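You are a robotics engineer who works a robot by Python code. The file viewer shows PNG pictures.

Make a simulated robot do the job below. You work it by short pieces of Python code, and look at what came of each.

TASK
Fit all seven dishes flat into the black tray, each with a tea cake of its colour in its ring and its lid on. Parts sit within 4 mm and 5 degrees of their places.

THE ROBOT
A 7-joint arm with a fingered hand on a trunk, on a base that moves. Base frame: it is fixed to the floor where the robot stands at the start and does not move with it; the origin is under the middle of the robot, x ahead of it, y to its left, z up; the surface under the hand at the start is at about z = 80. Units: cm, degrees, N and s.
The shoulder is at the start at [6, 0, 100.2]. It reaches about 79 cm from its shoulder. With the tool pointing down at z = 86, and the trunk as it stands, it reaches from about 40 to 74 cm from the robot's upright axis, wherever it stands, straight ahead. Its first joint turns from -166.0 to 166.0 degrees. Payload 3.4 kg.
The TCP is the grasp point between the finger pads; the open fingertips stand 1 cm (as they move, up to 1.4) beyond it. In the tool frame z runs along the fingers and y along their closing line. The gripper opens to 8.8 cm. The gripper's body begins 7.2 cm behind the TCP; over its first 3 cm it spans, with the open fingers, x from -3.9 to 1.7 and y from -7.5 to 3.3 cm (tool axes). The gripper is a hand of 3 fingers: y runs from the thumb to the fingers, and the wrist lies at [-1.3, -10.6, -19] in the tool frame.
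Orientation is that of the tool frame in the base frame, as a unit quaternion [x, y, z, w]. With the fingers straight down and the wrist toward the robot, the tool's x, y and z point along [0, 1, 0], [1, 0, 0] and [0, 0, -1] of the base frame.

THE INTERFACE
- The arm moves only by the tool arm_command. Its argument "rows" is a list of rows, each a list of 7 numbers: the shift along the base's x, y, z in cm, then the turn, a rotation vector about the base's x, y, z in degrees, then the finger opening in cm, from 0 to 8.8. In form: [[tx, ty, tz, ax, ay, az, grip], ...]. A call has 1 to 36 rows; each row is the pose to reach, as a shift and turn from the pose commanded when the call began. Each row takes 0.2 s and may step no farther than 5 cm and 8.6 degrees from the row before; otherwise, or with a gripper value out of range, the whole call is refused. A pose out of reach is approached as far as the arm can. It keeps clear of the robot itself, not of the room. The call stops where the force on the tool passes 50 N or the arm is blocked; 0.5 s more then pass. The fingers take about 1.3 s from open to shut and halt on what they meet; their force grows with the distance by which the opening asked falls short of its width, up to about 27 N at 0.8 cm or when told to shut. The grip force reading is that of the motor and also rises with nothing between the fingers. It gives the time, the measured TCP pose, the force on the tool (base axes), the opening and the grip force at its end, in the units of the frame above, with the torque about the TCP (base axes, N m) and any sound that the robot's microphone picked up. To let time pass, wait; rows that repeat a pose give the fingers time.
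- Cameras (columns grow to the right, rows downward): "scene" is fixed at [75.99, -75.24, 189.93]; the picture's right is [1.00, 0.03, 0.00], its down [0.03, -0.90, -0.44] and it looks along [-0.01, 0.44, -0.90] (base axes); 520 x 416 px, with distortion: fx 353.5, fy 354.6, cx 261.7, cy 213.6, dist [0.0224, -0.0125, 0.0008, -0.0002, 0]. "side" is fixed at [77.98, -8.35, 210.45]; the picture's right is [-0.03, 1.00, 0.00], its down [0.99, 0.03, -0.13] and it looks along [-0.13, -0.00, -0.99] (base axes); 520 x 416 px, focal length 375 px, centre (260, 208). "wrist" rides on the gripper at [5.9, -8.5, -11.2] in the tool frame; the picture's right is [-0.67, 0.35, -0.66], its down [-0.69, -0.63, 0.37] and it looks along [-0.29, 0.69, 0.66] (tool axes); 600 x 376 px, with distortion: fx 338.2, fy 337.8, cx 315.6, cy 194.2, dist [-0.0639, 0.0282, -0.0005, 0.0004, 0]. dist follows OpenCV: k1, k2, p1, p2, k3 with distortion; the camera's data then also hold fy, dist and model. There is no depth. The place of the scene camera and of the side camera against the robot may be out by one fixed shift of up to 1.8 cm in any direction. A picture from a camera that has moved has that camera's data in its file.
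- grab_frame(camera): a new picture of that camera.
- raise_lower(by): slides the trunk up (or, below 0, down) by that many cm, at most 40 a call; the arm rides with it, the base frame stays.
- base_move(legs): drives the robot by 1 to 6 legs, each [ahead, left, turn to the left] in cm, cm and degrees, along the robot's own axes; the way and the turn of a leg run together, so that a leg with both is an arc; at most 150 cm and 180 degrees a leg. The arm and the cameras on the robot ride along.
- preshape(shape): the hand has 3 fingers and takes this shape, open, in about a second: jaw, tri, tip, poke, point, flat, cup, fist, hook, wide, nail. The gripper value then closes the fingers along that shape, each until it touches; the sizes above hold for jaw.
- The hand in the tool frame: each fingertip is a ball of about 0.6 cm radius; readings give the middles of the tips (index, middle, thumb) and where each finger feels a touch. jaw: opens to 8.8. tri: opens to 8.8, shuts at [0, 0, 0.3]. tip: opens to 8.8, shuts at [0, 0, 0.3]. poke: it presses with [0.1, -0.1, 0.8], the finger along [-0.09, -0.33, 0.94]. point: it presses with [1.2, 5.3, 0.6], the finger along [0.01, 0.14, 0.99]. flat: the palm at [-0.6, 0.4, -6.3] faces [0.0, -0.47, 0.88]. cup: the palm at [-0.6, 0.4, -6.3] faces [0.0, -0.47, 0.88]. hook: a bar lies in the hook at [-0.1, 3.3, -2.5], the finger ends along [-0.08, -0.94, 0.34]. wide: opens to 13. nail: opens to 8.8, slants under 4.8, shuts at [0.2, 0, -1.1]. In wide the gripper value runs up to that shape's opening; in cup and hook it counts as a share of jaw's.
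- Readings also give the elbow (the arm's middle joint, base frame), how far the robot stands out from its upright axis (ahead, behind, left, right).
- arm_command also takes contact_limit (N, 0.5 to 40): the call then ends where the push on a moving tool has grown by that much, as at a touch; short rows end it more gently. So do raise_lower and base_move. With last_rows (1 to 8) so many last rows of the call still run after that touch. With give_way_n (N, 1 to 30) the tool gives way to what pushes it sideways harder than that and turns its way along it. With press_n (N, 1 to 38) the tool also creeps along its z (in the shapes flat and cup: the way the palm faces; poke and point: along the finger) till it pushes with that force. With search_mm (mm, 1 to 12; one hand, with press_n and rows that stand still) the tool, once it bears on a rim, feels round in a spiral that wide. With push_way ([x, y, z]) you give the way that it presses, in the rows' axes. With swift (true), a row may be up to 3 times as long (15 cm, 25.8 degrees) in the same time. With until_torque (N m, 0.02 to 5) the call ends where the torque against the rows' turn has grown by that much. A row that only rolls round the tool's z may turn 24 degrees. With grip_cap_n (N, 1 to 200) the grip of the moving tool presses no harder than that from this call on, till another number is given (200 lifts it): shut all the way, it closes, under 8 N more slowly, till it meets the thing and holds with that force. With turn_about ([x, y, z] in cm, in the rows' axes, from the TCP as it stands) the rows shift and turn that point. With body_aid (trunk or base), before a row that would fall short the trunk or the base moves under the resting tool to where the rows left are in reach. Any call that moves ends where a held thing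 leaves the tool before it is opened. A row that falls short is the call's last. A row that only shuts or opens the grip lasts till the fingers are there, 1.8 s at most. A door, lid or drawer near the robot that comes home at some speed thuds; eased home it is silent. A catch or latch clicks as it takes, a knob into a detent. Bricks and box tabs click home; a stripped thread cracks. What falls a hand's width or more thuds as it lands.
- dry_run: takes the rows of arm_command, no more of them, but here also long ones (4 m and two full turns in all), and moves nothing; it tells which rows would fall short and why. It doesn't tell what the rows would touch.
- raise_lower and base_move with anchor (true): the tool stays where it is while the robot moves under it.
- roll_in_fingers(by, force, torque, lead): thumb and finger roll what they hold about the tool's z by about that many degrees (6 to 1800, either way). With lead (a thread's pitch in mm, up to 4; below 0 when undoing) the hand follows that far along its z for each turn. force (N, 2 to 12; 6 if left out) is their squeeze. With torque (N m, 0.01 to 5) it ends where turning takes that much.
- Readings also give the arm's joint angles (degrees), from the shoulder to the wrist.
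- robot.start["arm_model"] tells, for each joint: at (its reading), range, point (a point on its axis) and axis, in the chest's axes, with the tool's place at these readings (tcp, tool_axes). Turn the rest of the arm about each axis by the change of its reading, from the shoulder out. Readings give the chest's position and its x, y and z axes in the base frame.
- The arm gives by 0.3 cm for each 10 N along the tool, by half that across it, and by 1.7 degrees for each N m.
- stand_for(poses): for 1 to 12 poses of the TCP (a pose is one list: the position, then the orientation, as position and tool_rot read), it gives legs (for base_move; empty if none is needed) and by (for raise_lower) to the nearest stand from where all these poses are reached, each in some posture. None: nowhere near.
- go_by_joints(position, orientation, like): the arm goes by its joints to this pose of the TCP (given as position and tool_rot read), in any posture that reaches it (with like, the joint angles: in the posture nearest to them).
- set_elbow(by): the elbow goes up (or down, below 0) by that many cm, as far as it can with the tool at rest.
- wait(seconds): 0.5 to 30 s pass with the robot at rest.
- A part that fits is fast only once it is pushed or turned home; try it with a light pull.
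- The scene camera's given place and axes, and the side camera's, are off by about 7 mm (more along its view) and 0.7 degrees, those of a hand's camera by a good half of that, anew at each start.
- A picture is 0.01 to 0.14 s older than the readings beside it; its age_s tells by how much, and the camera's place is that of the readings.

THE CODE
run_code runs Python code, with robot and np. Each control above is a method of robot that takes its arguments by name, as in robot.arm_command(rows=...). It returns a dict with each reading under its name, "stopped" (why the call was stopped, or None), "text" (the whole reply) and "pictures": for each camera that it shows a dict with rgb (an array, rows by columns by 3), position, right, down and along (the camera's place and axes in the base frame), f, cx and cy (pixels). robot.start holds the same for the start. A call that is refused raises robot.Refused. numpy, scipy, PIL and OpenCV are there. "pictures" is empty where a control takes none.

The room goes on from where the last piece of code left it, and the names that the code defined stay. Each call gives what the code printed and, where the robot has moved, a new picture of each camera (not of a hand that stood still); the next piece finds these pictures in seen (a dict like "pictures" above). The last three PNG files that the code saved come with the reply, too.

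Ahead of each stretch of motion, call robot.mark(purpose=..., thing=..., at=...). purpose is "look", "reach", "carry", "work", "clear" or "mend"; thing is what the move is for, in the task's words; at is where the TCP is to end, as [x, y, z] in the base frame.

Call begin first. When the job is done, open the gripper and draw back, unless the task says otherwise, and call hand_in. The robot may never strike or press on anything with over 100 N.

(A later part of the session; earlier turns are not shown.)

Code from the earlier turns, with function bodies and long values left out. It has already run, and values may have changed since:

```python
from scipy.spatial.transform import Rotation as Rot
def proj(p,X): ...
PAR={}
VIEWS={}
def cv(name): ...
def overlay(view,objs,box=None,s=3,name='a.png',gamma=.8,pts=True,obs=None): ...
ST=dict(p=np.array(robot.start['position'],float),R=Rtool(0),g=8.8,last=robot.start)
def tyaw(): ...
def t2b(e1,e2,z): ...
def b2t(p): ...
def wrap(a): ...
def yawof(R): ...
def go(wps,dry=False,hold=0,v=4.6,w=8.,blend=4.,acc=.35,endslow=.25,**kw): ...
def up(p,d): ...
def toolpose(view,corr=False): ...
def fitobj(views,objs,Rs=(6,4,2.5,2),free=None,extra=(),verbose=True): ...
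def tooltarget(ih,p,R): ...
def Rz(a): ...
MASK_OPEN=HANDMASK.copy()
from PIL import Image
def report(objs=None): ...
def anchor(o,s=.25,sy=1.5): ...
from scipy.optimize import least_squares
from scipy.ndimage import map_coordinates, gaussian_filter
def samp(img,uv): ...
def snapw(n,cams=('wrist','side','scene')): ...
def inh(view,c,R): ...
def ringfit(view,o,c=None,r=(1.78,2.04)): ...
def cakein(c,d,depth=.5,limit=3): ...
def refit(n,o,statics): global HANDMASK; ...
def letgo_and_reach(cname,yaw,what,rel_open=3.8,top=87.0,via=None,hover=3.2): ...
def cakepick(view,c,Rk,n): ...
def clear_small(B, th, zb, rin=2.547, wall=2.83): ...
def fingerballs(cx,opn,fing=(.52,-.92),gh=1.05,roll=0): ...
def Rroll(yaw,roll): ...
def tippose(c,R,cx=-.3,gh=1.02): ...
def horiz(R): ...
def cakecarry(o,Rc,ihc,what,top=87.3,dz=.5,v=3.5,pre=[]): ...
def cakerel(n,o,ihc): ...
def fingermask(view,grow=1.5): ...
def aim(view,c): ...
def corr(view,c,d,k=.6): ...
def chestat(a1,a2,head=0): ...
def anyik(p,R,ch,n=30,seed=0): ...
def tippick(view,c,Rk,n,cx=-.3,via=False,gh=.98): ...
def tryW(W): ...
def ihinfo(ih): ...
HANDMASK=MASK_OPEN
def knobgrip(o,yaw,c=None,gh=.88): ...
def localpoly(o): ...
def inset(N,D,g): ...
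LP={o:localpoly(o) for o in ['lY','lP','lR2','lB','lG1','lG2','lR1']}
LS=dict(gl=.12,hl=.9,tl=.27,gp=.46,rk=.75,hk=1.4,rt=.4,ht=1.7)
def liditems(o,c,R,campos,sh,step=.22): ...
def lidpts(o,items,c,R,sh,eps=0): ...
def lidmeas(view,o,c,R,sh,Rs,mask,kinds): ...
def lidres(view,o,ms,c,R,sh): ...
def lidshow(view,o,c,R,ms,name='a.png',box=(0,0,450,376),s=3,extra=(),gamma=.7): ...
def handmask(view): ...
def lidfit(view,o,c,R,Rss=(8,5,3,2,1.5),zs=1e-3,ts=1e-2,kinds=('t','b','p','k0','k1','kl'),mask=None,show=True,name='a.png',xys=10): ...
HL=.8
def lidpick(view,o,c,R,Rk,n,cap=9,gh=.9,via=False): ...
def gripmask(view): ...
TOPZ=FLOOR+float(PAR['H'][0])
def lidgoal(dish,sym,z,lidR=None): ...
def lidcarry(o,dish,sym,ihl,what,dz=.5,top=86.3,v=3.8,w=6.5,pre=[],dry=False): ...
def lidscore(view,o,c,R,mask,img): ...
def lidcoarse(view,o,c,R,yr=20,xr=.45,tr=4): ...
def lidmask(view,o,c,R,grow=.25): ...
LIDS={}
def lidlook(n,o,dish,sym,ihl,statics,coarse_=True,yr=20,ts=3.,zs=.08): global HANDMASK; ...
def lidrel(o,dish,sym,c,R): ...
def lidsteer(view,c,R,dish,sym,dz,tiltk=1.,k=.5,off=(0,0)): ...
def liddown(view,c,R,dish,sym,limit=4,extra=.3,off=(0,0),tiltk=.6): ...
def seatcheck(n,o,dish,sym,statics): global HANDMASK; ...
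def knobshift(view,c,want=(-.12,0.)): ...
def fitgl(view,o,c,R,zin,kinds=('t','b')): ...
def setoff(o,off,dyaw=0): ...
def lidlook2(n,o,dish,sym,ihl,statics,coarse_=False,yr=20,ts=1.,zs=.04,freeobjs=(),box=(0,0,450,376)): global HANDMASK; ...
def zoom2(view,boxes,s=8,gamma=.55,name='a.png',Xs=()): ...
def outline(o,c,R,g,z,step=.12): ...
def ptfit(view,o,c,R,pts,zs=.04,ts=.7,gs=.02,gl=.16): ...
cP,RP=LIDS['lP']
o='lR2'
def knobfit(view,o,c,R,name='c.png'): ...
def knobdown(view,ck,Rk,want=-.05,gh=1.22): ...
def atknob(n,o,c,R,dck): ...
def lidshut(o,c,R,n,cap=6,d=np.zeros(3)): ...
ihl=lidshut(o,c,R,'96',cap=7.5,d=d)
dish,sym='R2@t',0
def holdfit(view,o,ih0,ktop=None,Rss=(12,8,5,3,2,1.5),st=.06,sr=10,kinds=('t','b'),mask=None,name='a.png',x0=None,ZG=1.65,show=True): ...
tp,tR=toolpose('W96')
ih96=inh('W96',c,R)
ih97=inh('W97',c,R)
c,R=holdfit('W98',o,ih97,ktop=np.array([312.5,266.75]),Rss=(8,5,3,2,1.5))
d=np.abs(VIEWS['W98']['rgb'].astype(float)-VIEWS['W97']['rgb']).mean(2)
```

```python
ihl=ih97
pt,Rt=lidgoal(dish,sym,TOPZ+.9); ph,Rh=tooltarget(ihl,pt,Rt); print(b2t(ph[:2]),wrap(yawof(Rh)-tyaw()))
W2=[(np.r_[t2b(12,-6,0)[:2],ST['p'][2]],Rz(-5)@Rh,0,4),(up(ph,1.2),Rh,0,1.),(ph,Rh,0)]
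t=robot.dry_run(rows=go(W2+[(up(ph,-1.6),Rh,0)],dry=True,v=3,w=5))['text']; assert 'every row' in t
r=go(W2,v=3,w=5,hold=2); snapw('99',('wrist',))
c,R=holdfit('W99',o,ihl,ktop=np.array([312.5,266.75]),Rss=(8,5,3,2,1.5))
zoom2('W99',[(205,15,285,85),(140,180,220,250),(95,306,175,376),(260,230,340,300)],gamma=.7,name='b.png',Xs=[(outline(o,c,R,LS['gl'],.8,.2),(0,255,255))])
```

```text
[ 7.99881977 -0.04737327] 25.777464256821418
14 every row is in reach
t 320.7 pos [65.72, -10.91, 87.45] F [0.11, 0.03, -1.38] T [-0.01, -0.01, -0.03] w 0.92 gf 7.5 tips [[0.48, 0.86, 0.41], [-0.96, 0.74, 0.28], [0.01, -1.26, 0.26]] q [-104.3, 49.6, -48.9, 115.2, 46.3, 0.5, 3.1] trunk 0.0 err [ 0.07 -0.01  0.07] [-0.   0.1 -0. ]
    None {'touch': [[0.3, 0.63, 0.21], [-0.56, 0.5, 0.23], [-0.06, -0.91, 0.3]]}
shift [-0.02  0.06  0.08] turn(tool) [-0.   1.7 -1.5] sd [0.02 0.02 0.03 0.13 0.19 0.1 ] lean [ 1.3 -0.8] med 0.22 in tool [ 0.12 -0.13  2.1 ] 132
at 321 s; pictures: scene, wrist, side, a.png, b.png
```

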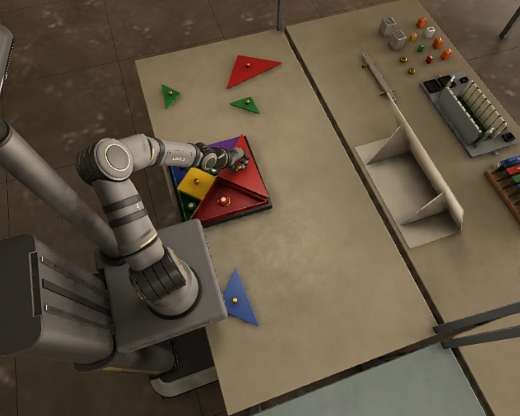

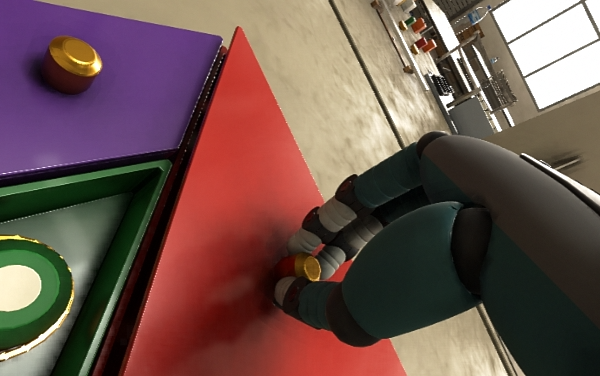

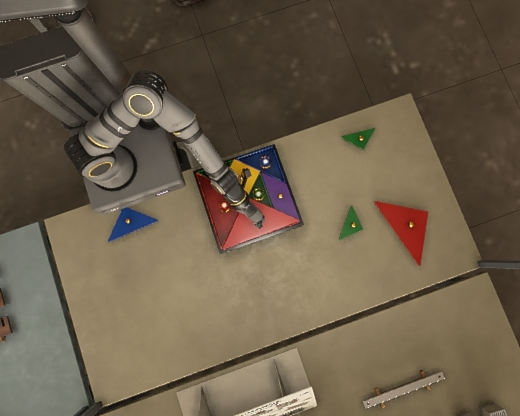

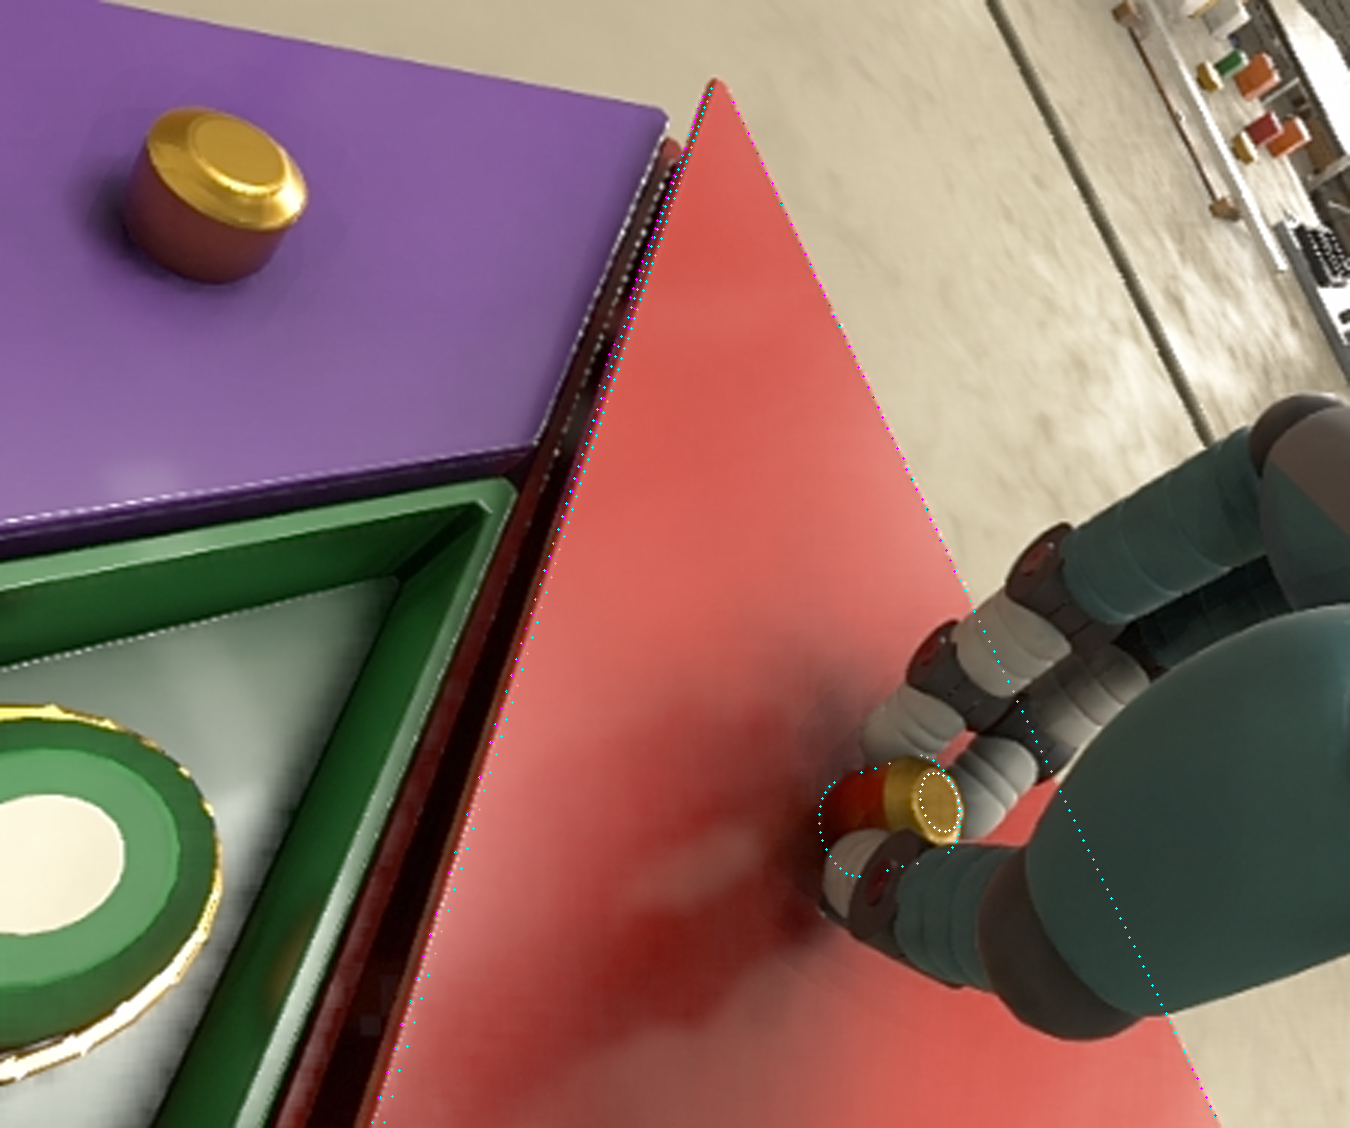

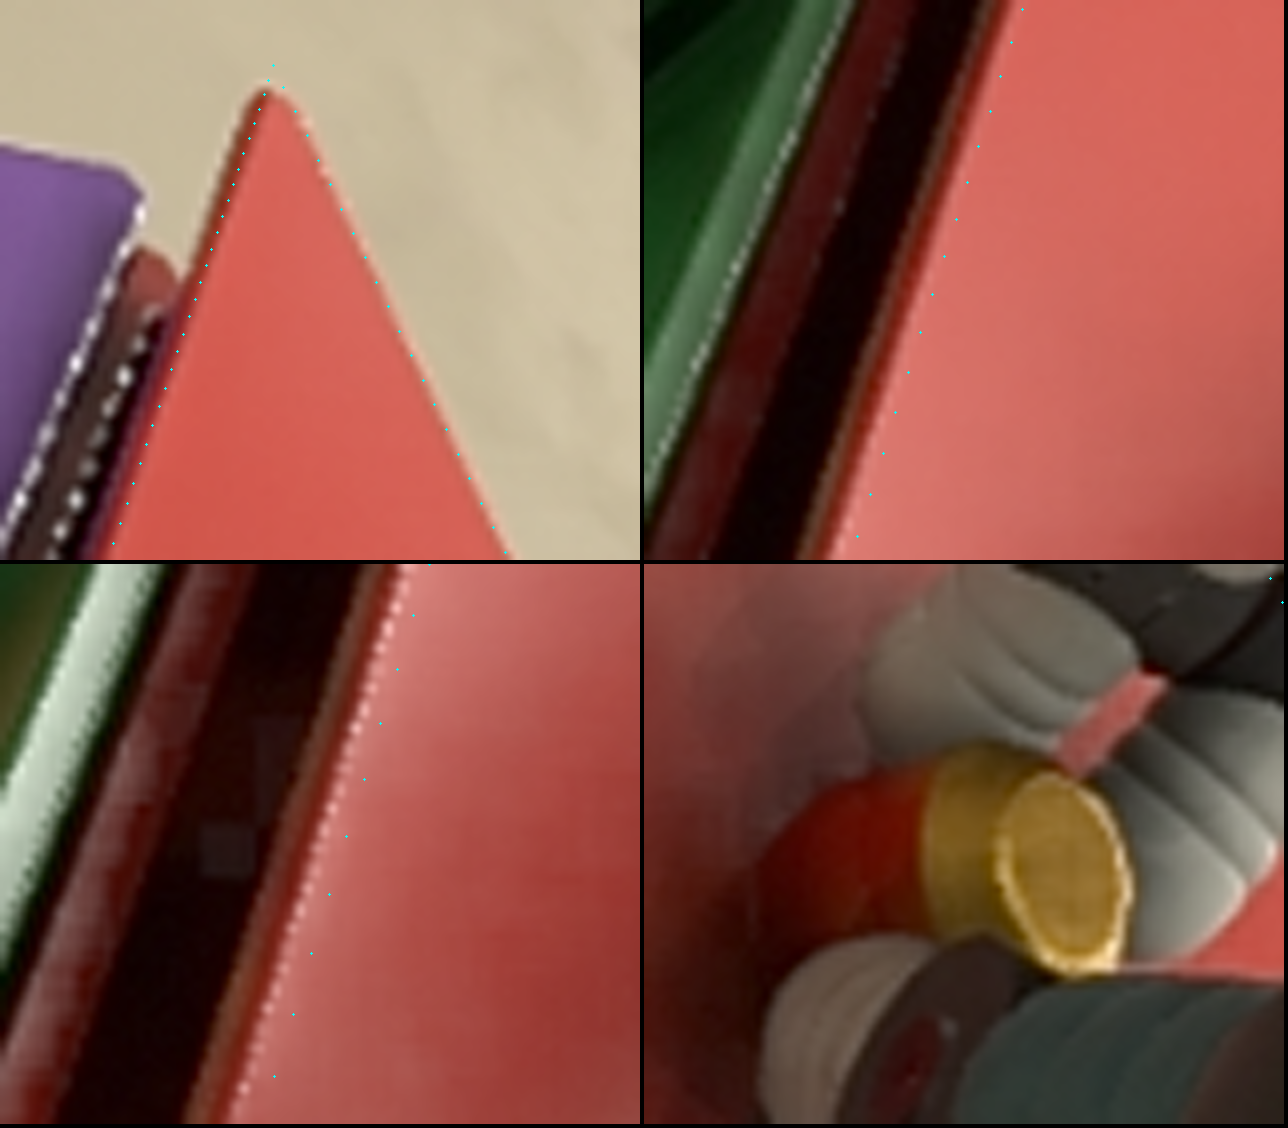

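```python
_liditems=liditems; TOPONLY=False
def liditems(o,c,R,campos,sh,step=.22):
    out=_liditems(o,c,R,campos,sh,step)
    if not TOPONLY: return out
    N,D=LP[o]; V=inset(N,D,sh['gl']); n=len(N); e=[]
    for i in range(n):
        L=np.linalg.norm(V[(i+1)%n]-V[i]); e+=[('t',i,t) for t in np.arange(.7,L-.7,step)/L]
    return e+[i for i in out if i[0][0]=='k']
TOPONLY=True; LS['gl']=.15
def camfit(n,o,ih,objs,freeobjs=(),grow=.1,box=(0,0,450,376),lids=True):
    global HANDMASK
    w='W'+n; PAR['v_'+w][:]=0; tp,tR=toolpose(w); c,R=tp+tR@ih[0],tR@ih[1]
    m=gripmask(w)|lidmask(w,o,c,R,grow)
    for q,(cq,Rq) in LIDS.items(): m|=lidmask(w,q,cq,Rq,.05)
    HANDMASK=m.astype(MASK_OPEN.dtype)
    for q in freeobjs: anchor(q,.07,.4)
    fitobj([w],objs,(5,3.5,2.5,2),free=list(freeobjs)+['v_'+w]); report(list(freeobjs) or objs[:1]); print('v',PAR['v_'+w].round(2))
    overlay(w,objs,box,3,'b.png',.55); HANDMASK=MASK_OPEN
    tp,tR=toolpose(w,True); return tp+tR@ih[0],tR@ih[1]
kt=np.array([312.2,267.0])
c,R=holdfit('W99',o,ih97,ktop=kt,Rss=(8,5,3,2,1.5),st=.08); ih99=inh('W99',c,R)
c,R=camfit('99',o,ih99,['R2@t','G1@t'],freeobjs=['R2@t']); lidrel(o,dish,sym,c,R)
pd,Rd=lidgoal(dish,sym,TOPZ)
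zoom2('W99',[(195,15,275,85),(140,130,220,200),(85,306,165,376),(140,200,220,270)],gamma=.55,name='c.png',Xs=[(outline(o,c,R,LS['gl'],.8,.2),(0,255,255)),(outline(o,pd,Rd,.08,0,.2),(255,255,255)),(outline(o,pd,Rd,.34,0,.2),(255,255,0)),(outline('lP',cP,RP,.15,.8,.2),(0,255,0))])
```

```text
shift [ 0.07 -0.04 -0.01] turn(tool) [-0.2  1.5 -1.5] sd [0.02 0.02 0.03 0.14 0.19 0.11] lean [ 1.  -0.9] med 0.21 in tool [ 0.2  -0.22  2.01] 134
n 170 median|r| 0.09 rms 0.162
R2@t off [-0.11 -0.14] |0.18| yaw 0.2
v [-0.12 -0.12  0.09 -0.04 -0.08  0.06]
lid - dish: base [0.04 0.07] plug above rim 0.86 yaw 1.93 corners dz [0.93 0.54 1.08]
at 321 s; pictures: a.png, b.png, c.png
```

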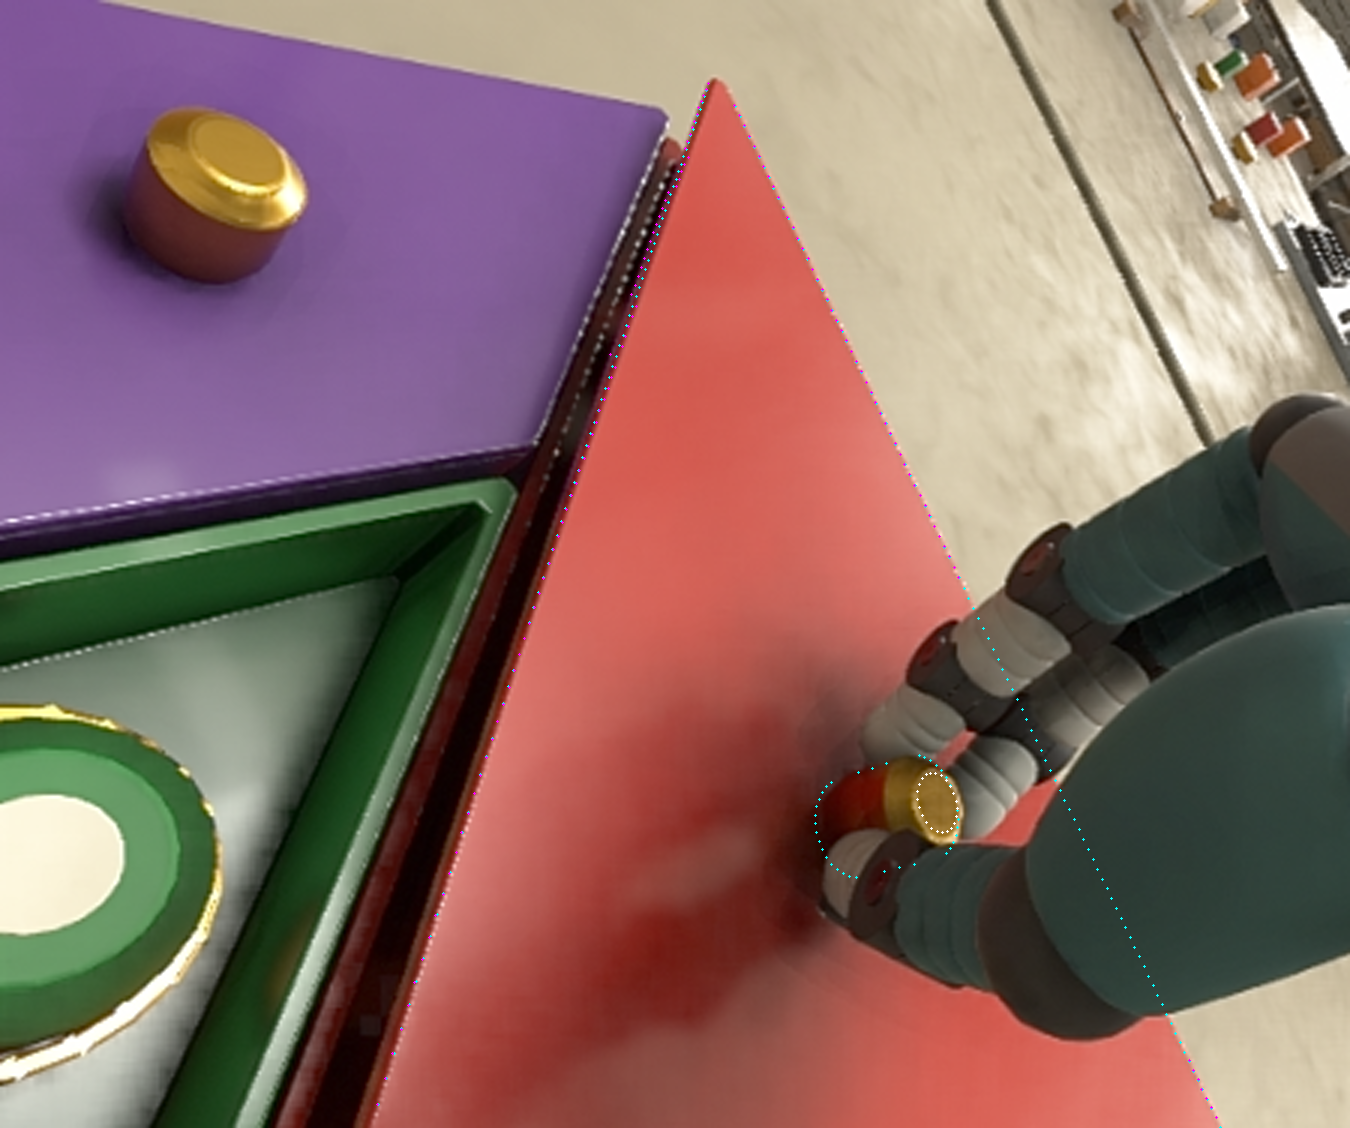

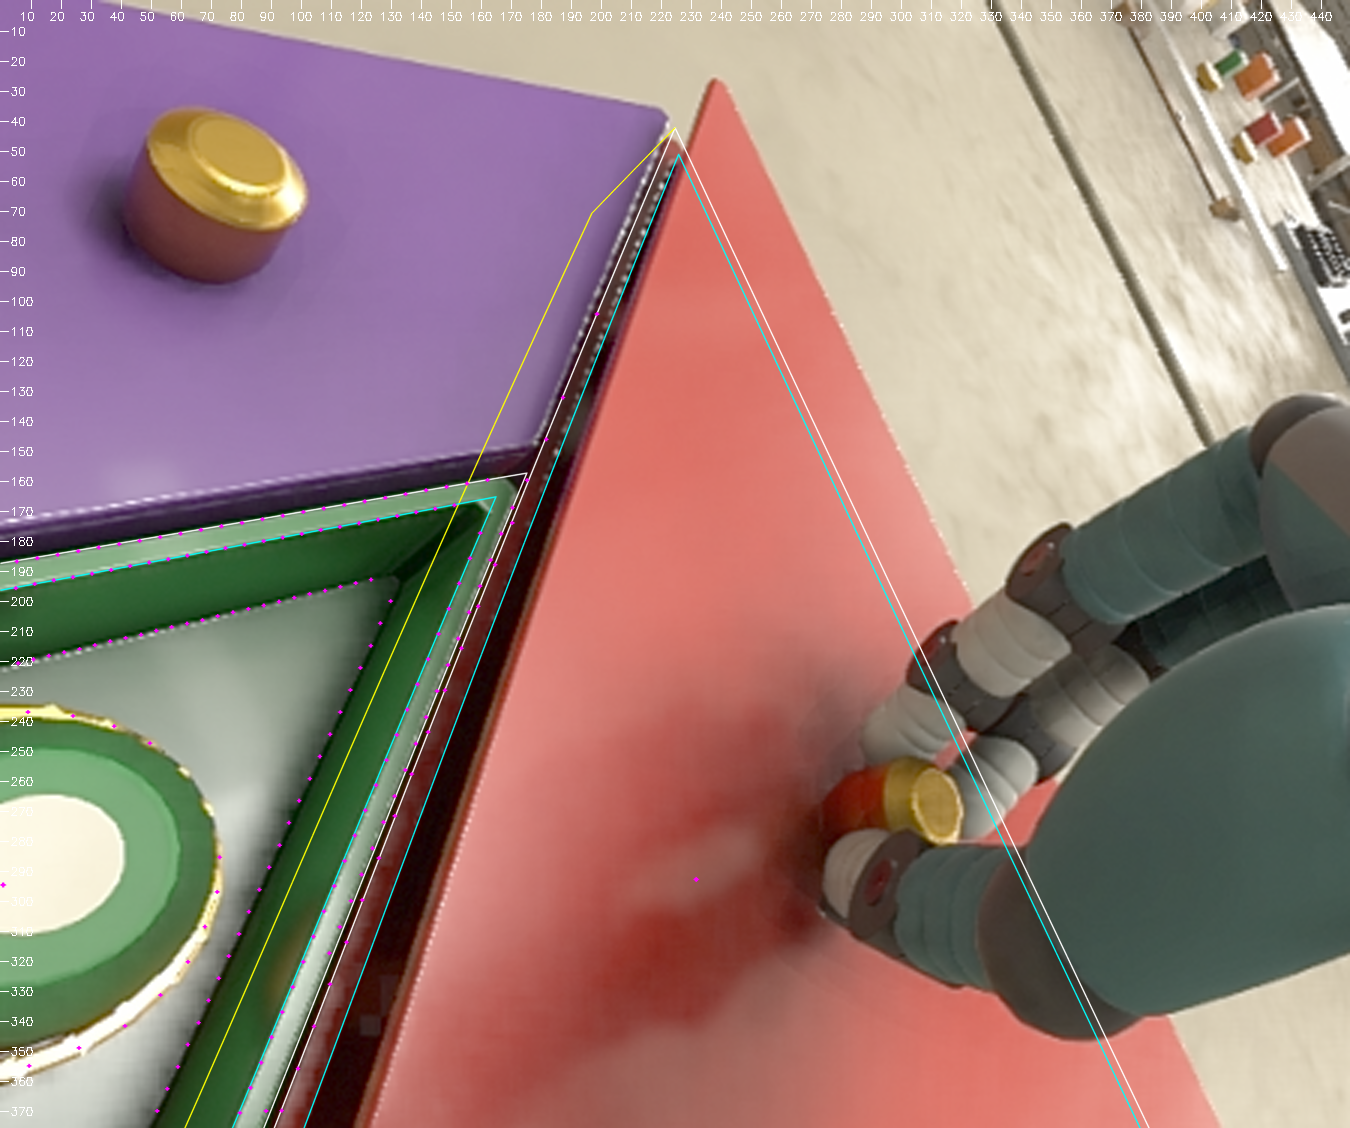

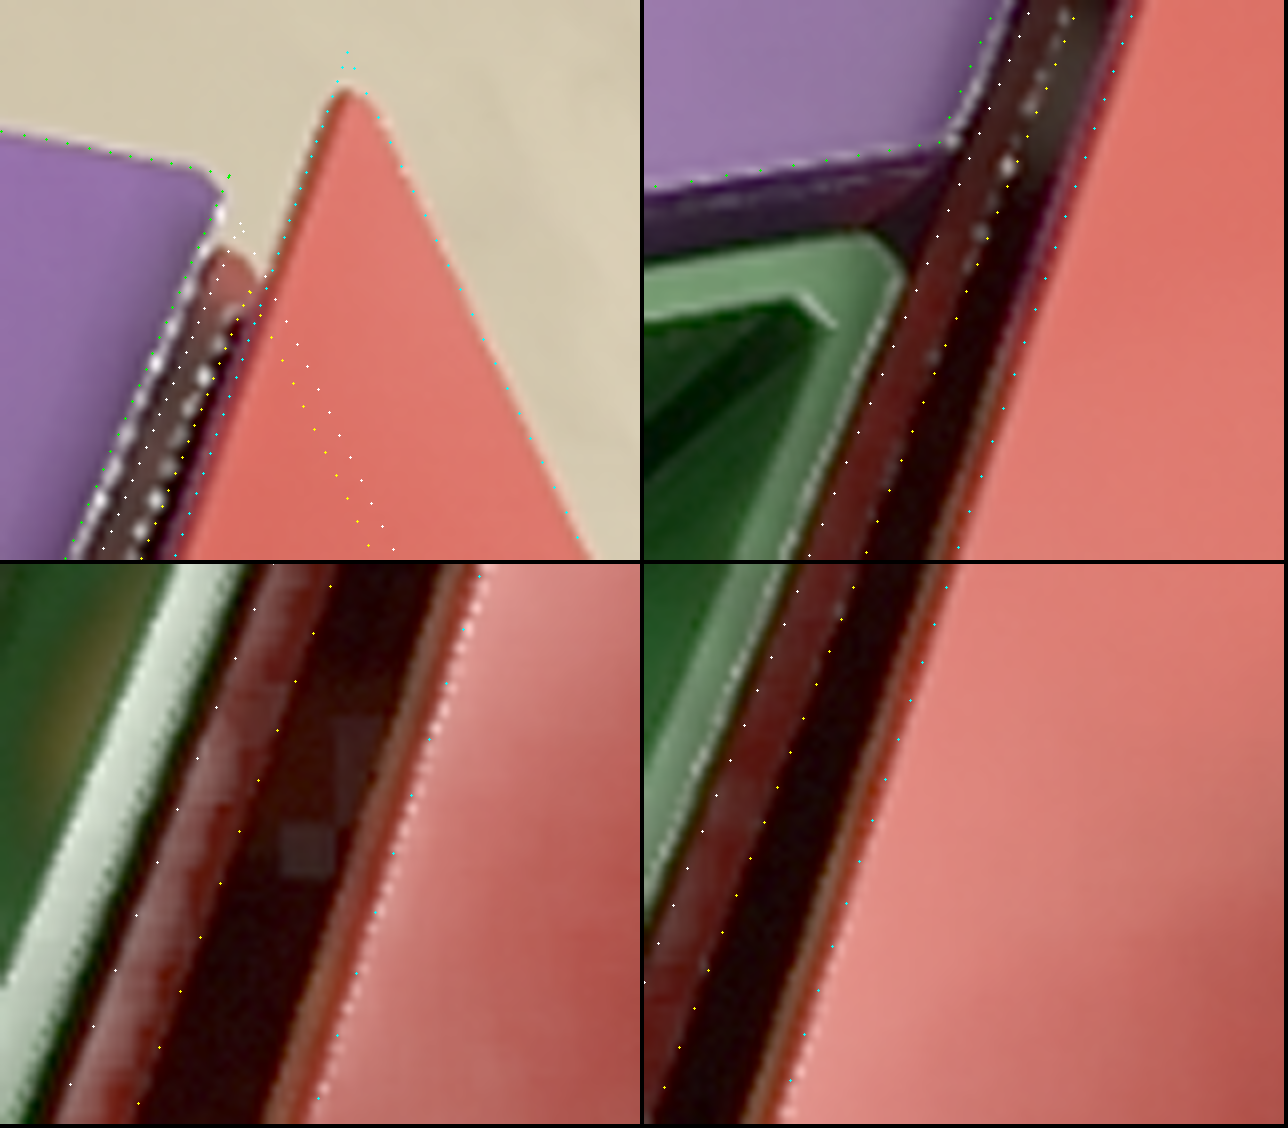

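```python
_lidmeas=lidmeas
def lidmeas(view,o,c,R,sh,Rs,mask,kinds):
    if not TOPONLY: return _lidmeas(view,o,c,R,sh,Rs,mask,kinds)
    v=cv(view); rgb=gaussian_filter(VIEWS[view]['rgb'].astype(float),(.6,.6,0)); img=np.sqrt(rgb)*16
    items=[i for i in liditems(o,c,R,np.array(v['position']),sh) if i[0] in kinds]
    N,D=LP[o]; cam=R.T@(np.array(v['position'])-c); slope=(N@cam[:2]-(D-sh['gl']))/(cam[2]-sh['hl'])
    X=lidpts(o,items,c,R,sh); uv=proj(v,X); t=proj(v,lidpts(o,items,c,R,sh,.002))-uv; t/=np.linalg.norm(t,axis=1)[:,None]; nrm=np.c_[t[:,1],-t[:,0]]
    uin=proj(v,lidpts(o,items,c,R,dict(sh,gl=sh['gl']+.05))); sg=np.sign(((uin-uv)*nrm).sum(1))
    dep=(X-np.array(v['position']))@np.array(v['along']); ang=np.arccos(dep/np.linalg.norm(X-np.array(v['position']),axis=1))
    s=np.arange(-Rs-1,Rs+1.01,.25); prof=np.mean([samp(img,(uv+t*k)[:,None]+nrm[:,None]*s[None,:,None]) for k in(-1,0,1)],0)
    df=prof[:,4:]-prof[:,:-4]; g=np.linalg.norm(df,axis=2); sc=s[2:-2]; out=[]; H,Wd=img.shape[:2]
    for i,it in enumerate(items):
        if ang[i]>.95 or not(3<uv[i,0]<Wd-4 and 3<uv[i,1]<H-4): continue
        if mask is not None and mask[int(uv[i,1]),int(uv[i,0])]: continue
        gi=g[i]
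        if it[0]=='t' and slope[it[1]]>.12: gi=np.maximum(df[i].sum(1)*sg[i]/1.7,0)
        j=np.argmax(gi*np.exp(-.5*(sc/(1.5*Rs))**2))
        if j in(0,len(sc)-1) or gi[j]<5: continue
        a,b,cc=gi[j-1:j+2]; d=sc[j]+(.125*(a-cc)/(a-2*b+cc) if a-2*b+cc<0 and b>=max(a,cc) else 0)
        out.append((it,uv[i]+nrm[i]*d,nrm[i]))
    return out
LS['gl']=.13
c,R=holdfit('W96',o,ih96,ktop=np.array([312.1,267.5]),Rss=(3,2,1.5),sr=3,st=.15,name='b.png'); ih96=inh('W96',c,R)
c,R=holdfit('W97',o,ih97,ktop=np.array([312.5,266.75]),Rss=(3,2,1.5),st=.1,name='b.png'); ih97b=inh('W97',c,R)
c,R=holdfit('W99',o,ih99,ktop=np.array([312.4,267.0]),Rss=(3,2,1.5),st=.1); ih99=inh('W99',c,R); lidrel(o,dish,sym,c,R)
zoom2('W99',[(195,15,275,85),(260,230,340,300),(85,306,165,376),(140,200,220,270)],gamma=.55,name='c.png',Xs=[(outline(o,c,R,LS['gl'],.8,.2),(0,255,255)),(outline(o,c,R,LS['gl'],.55,.2),(0,255,0)),(outline(o,c,R,.42,0,.2),(255,0,255)),(outline(o,pd,Rd,.34,0,.2),(255,255,0)),(c+np.array([[.42*np.cos(a),.42*np.sin(a),HL+LS['ht']] for a in np.linspace(0,6.28,24)]+[[.72*np.cos(a),.72*np.sin(a),HL] for a in np.linspace(0,6.28,40)])@R.T,(255,255,255))])
```

```text
shift [ 0.01 -0.01 -0.03] turn(tool) [ 0.1  0.3 -0.3] sd [0.02 0.02 0.03 0.22 0.11 0.07] lean [-0.2 -0.5] med 0.11 in tool [ 0.01 -0.12  1.9 ] 135
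shift [ 0.02 -0.01  0.01] turn(tool) [ 0.  -0.4  0.5] sd [0.02 0.01 0.04 0.11 0.22 0.07] lean [ 6.  -3.9] med 0.06 in tool [ 0.1  -0.19  2.04] 130
shift [-0.03  0.02  0.02] turn(tool) [ 0.4 -0.3  0.5] sd [0.02 0.02 0.03 0.14 0.2  0.09] lean [ 1.  -0.5] med 0.08 in tool [ 0.17 -0.22  2.03] 134
lid - dish: base [0.08 0.05] plug above rim 0.84 yaw 1.36 corners dz [0.94 0.59 0.96]
at 321 s; pictures: b.png, a.png, c.png
```

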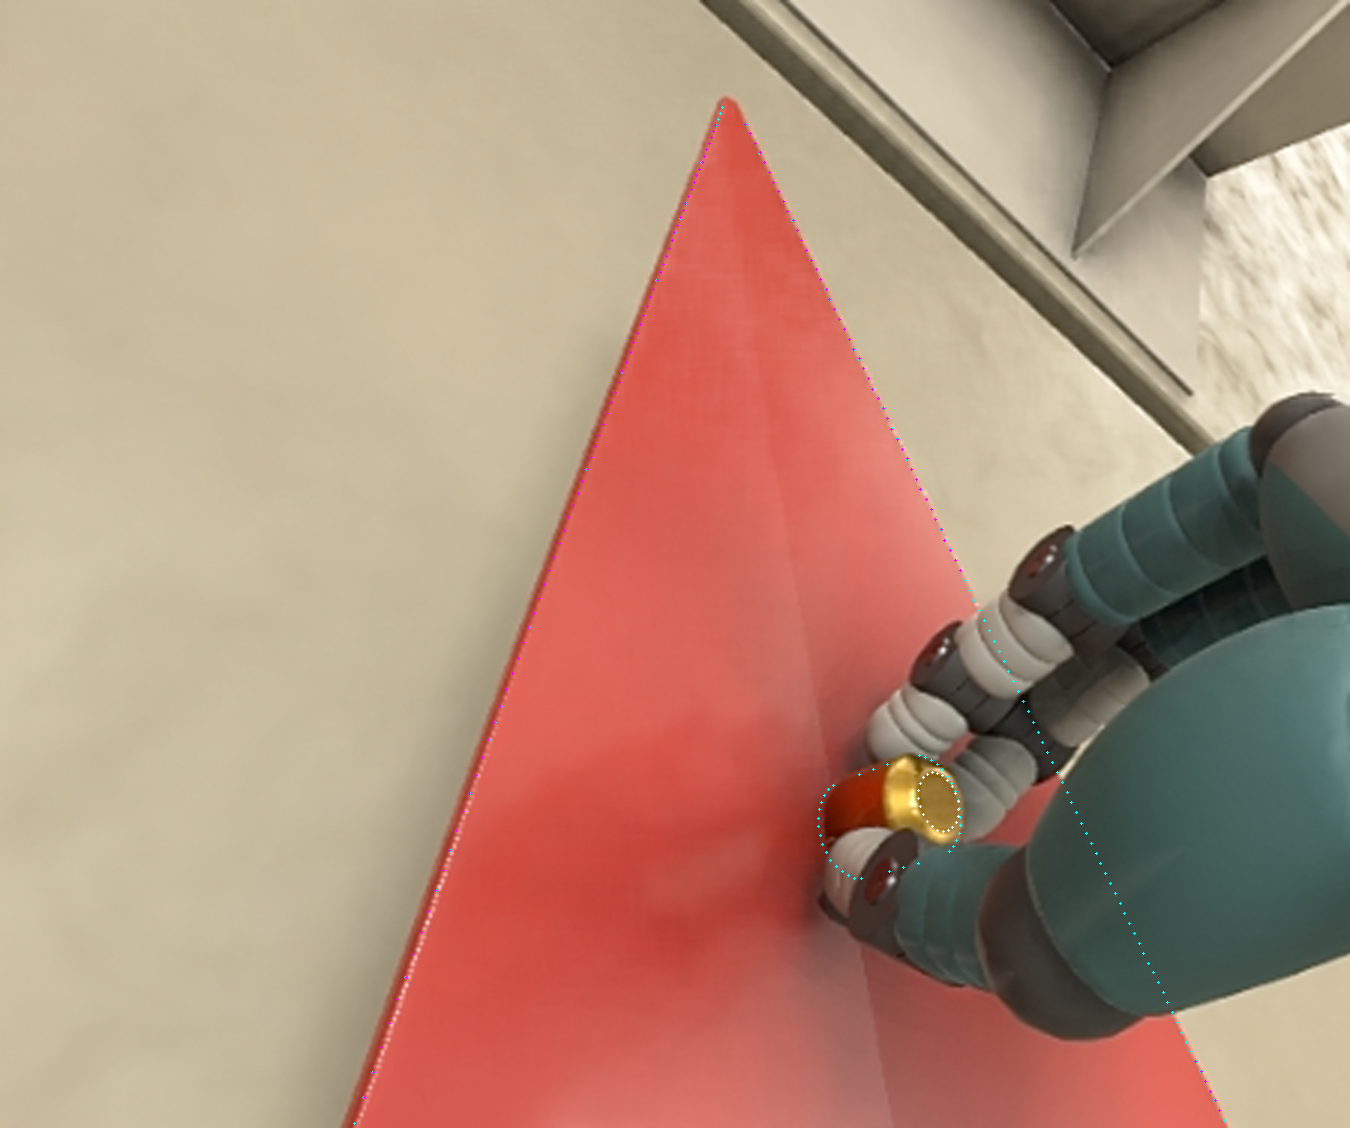

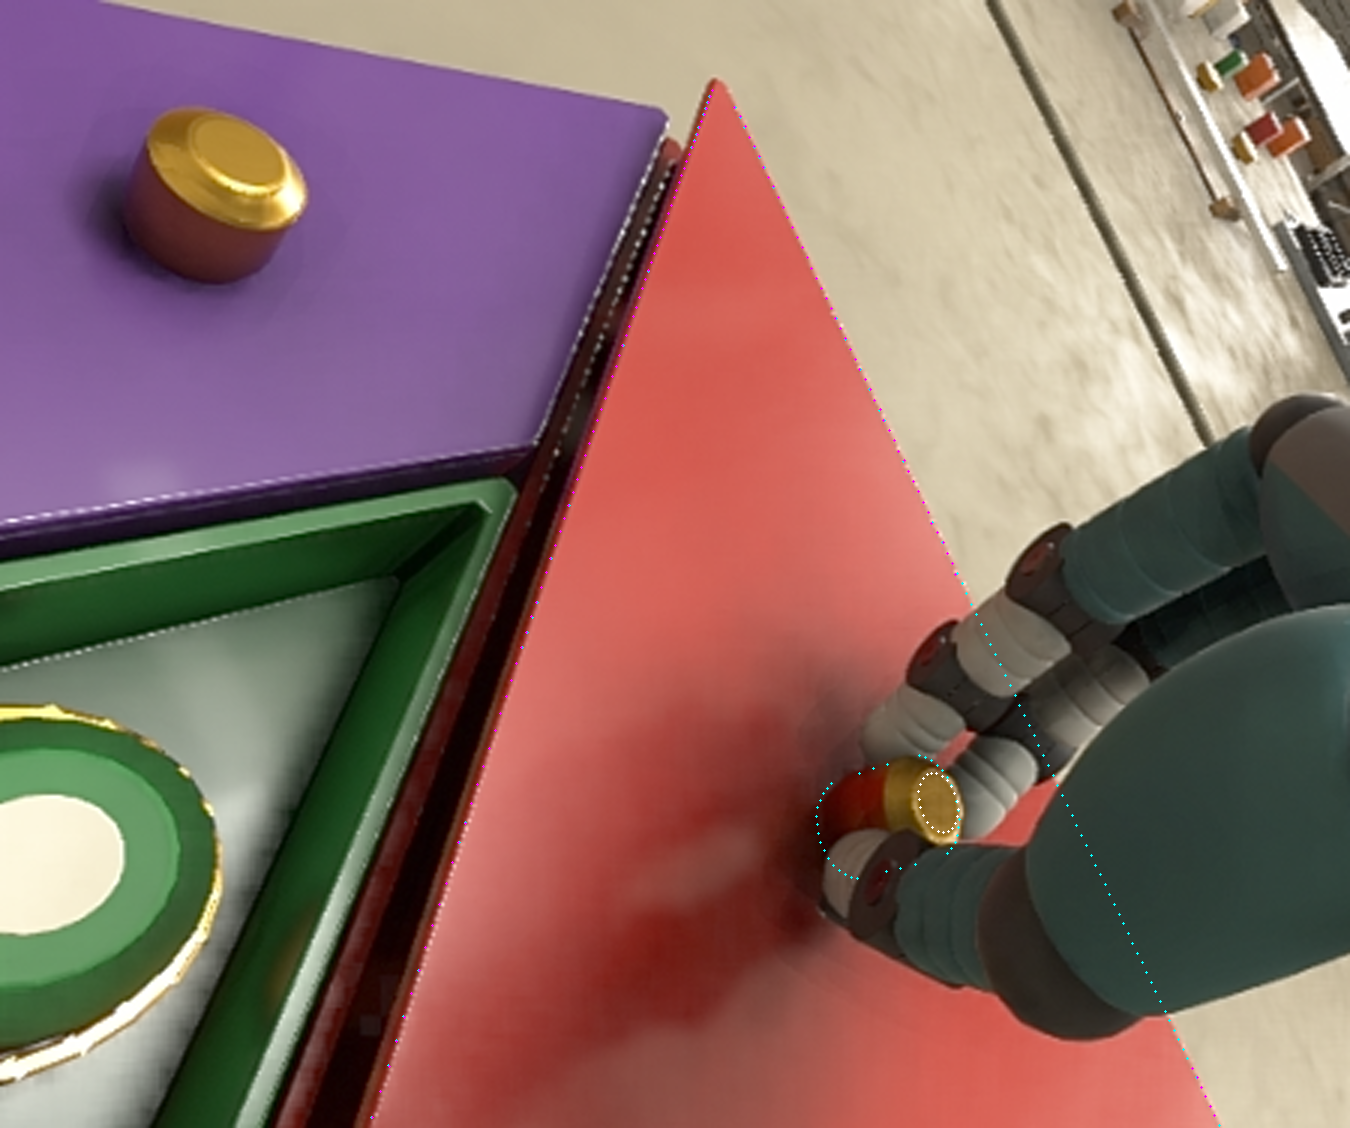

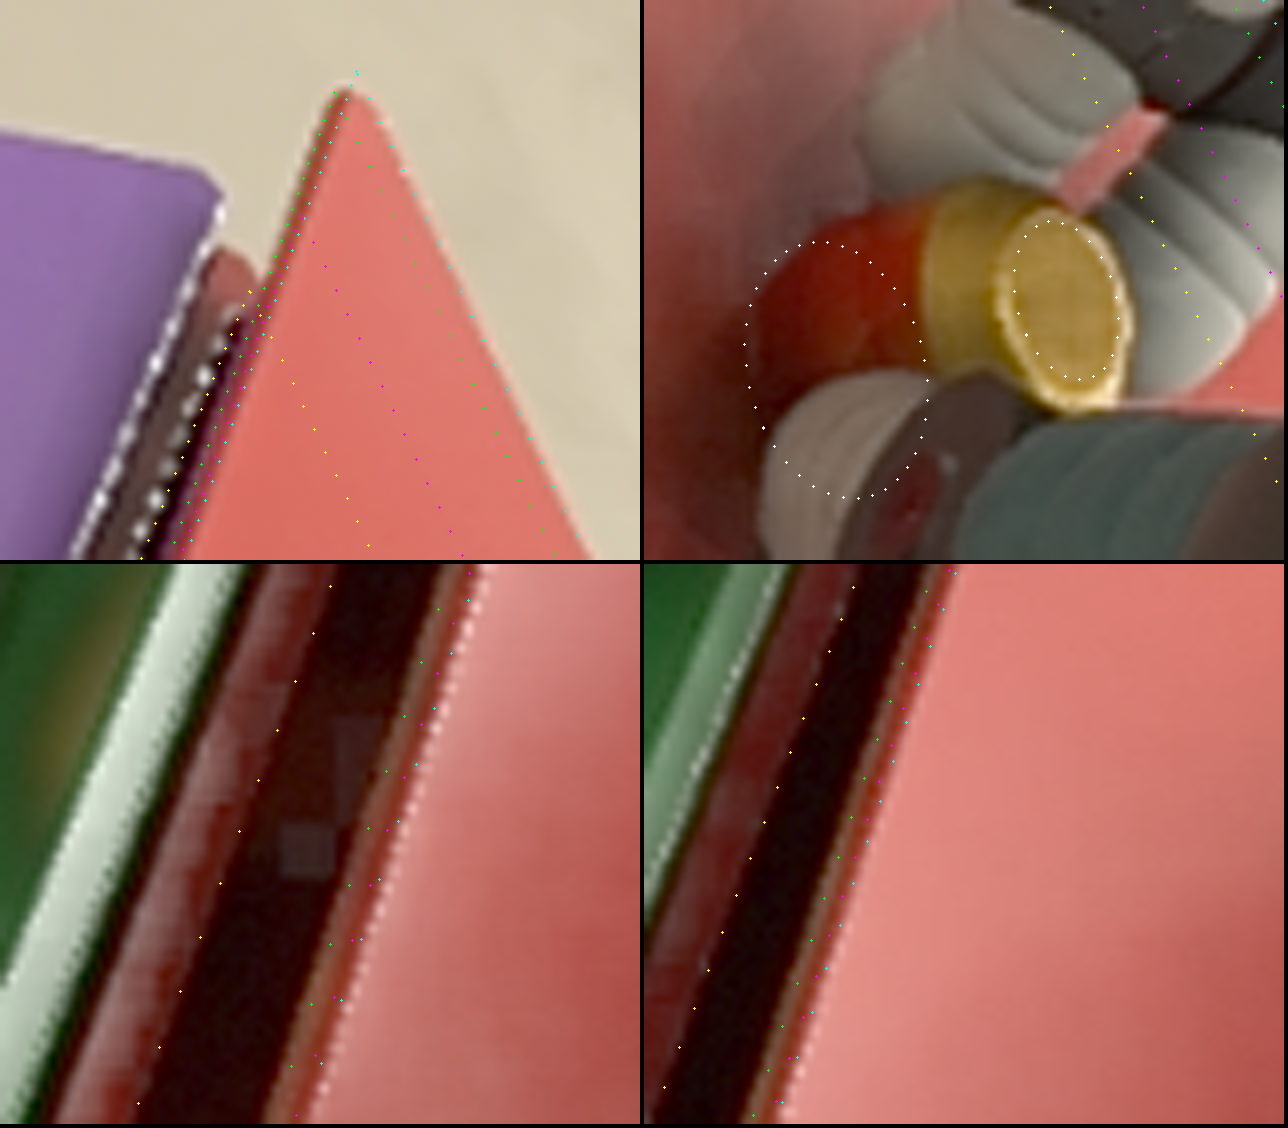

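```python
p1,R1_=lidsteer('W99',c,R,dish,sym,.3,tiltk=1.,k=.3)
print((p1-ST['p']).round(2))
r=go([(p1,R1_,0)],v=.5,w=3,hold=1,contact_limit=4)
snapw('100',('wrist',))
def look3(n,o,dish,sym,ih,objs,kt,freeobjs=(),boxes=None,st=.05,Rss=(5,3,2,1.5)):
    w='W'+n; PAR['v_'+w][:]=0
    c,R=holdfit(w,o,ih,ktop=kt,Rss=Rss,st=st); ih=inh(w,c,R)
    c,R=camfit(n,o,ih,objs,freeobjs=freeobjs); lidrel(o,dish,sym,c,R); pd,Rd=lidgoal(dish,sym,TOPZ); ps,Rs_=lidgoal(dish,sym,TOPZ-.55)
    if boxes: zoom2(w,boxes,gamma=.55,name='c.png',Xs=[(outline(o,c,R,LS['gl'],.8,.2),(0,255,255)),(outline(o,pd,Rd,.08,0,.2),(255,255,255)),(outline(o,pd,Rd,.34,0,.2),(255,255,0)),(outline(o,ps,Rs_,LS['gl'],.8,.2),(0,255,0)),(c+np.array([[.42*np.cos(a),.42*np.sin(a),HL+LS['ht']] for a in np.linspace(0,6.28,24)])@R.T,(255,255,255))])
    return c,R,ih
BX=[(195,15,275,85),(260,230,340,300),(85,306,165,376),(140,130,220,200)]
c,R,ih100=look3('100',o,dish,sym,ih99,['R2@t','G1@t'],np.array([312.4,267.0]),boxes=BX)
```

```text
[-0.09 -0.04 -0.52]
t 322.0 pos [65.53, -10.79, 86.76] F [-0.9, -0.8, -1.2] T [0.05, 0.01, 0.0] w 0.92 gf 7.2 tips [[0.48, 0.86, 0.41], [-0.96, 0.74, 0.28], [0.01, -1.26, 0.26]] q [-107.8, 54.3, -51.9, 114.0, 48.4, 2.9, 5.9] trunk 0.0 err [-0.03  0.15 -0.1 ] [ 0.   0.1 -0.1]
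    None {'touch': [[0.44, 0.65, 0.32], [-0.62, 0.49, 0.23], [0.02, -0.9, 0.28]]}
shift [0. 0. 0.] turn(tool) [-0.   0.3 -0.1] sd [0.02 0.02 0.03 0.12 0.18 0.09] lean [ 0.3 -0.2] med 0.05 in tool [ 0.18 -0.22  2.03] 133
n 155 median|r| 0.082 rms 0.156
R2@t off [-0.11 -0.14] |0.18| yaw 0.2
v [-0.03  0.02  0.15 -0.03 -0.09  0.09]
lid - dish: base [0.03 0.09] plug above rim 0.05 yaw -0.01 corners dz [ 0.07 -0.01  0.09]
at 322 s; pictures: scene, wrist, side, a.png, b.png, c.png
```

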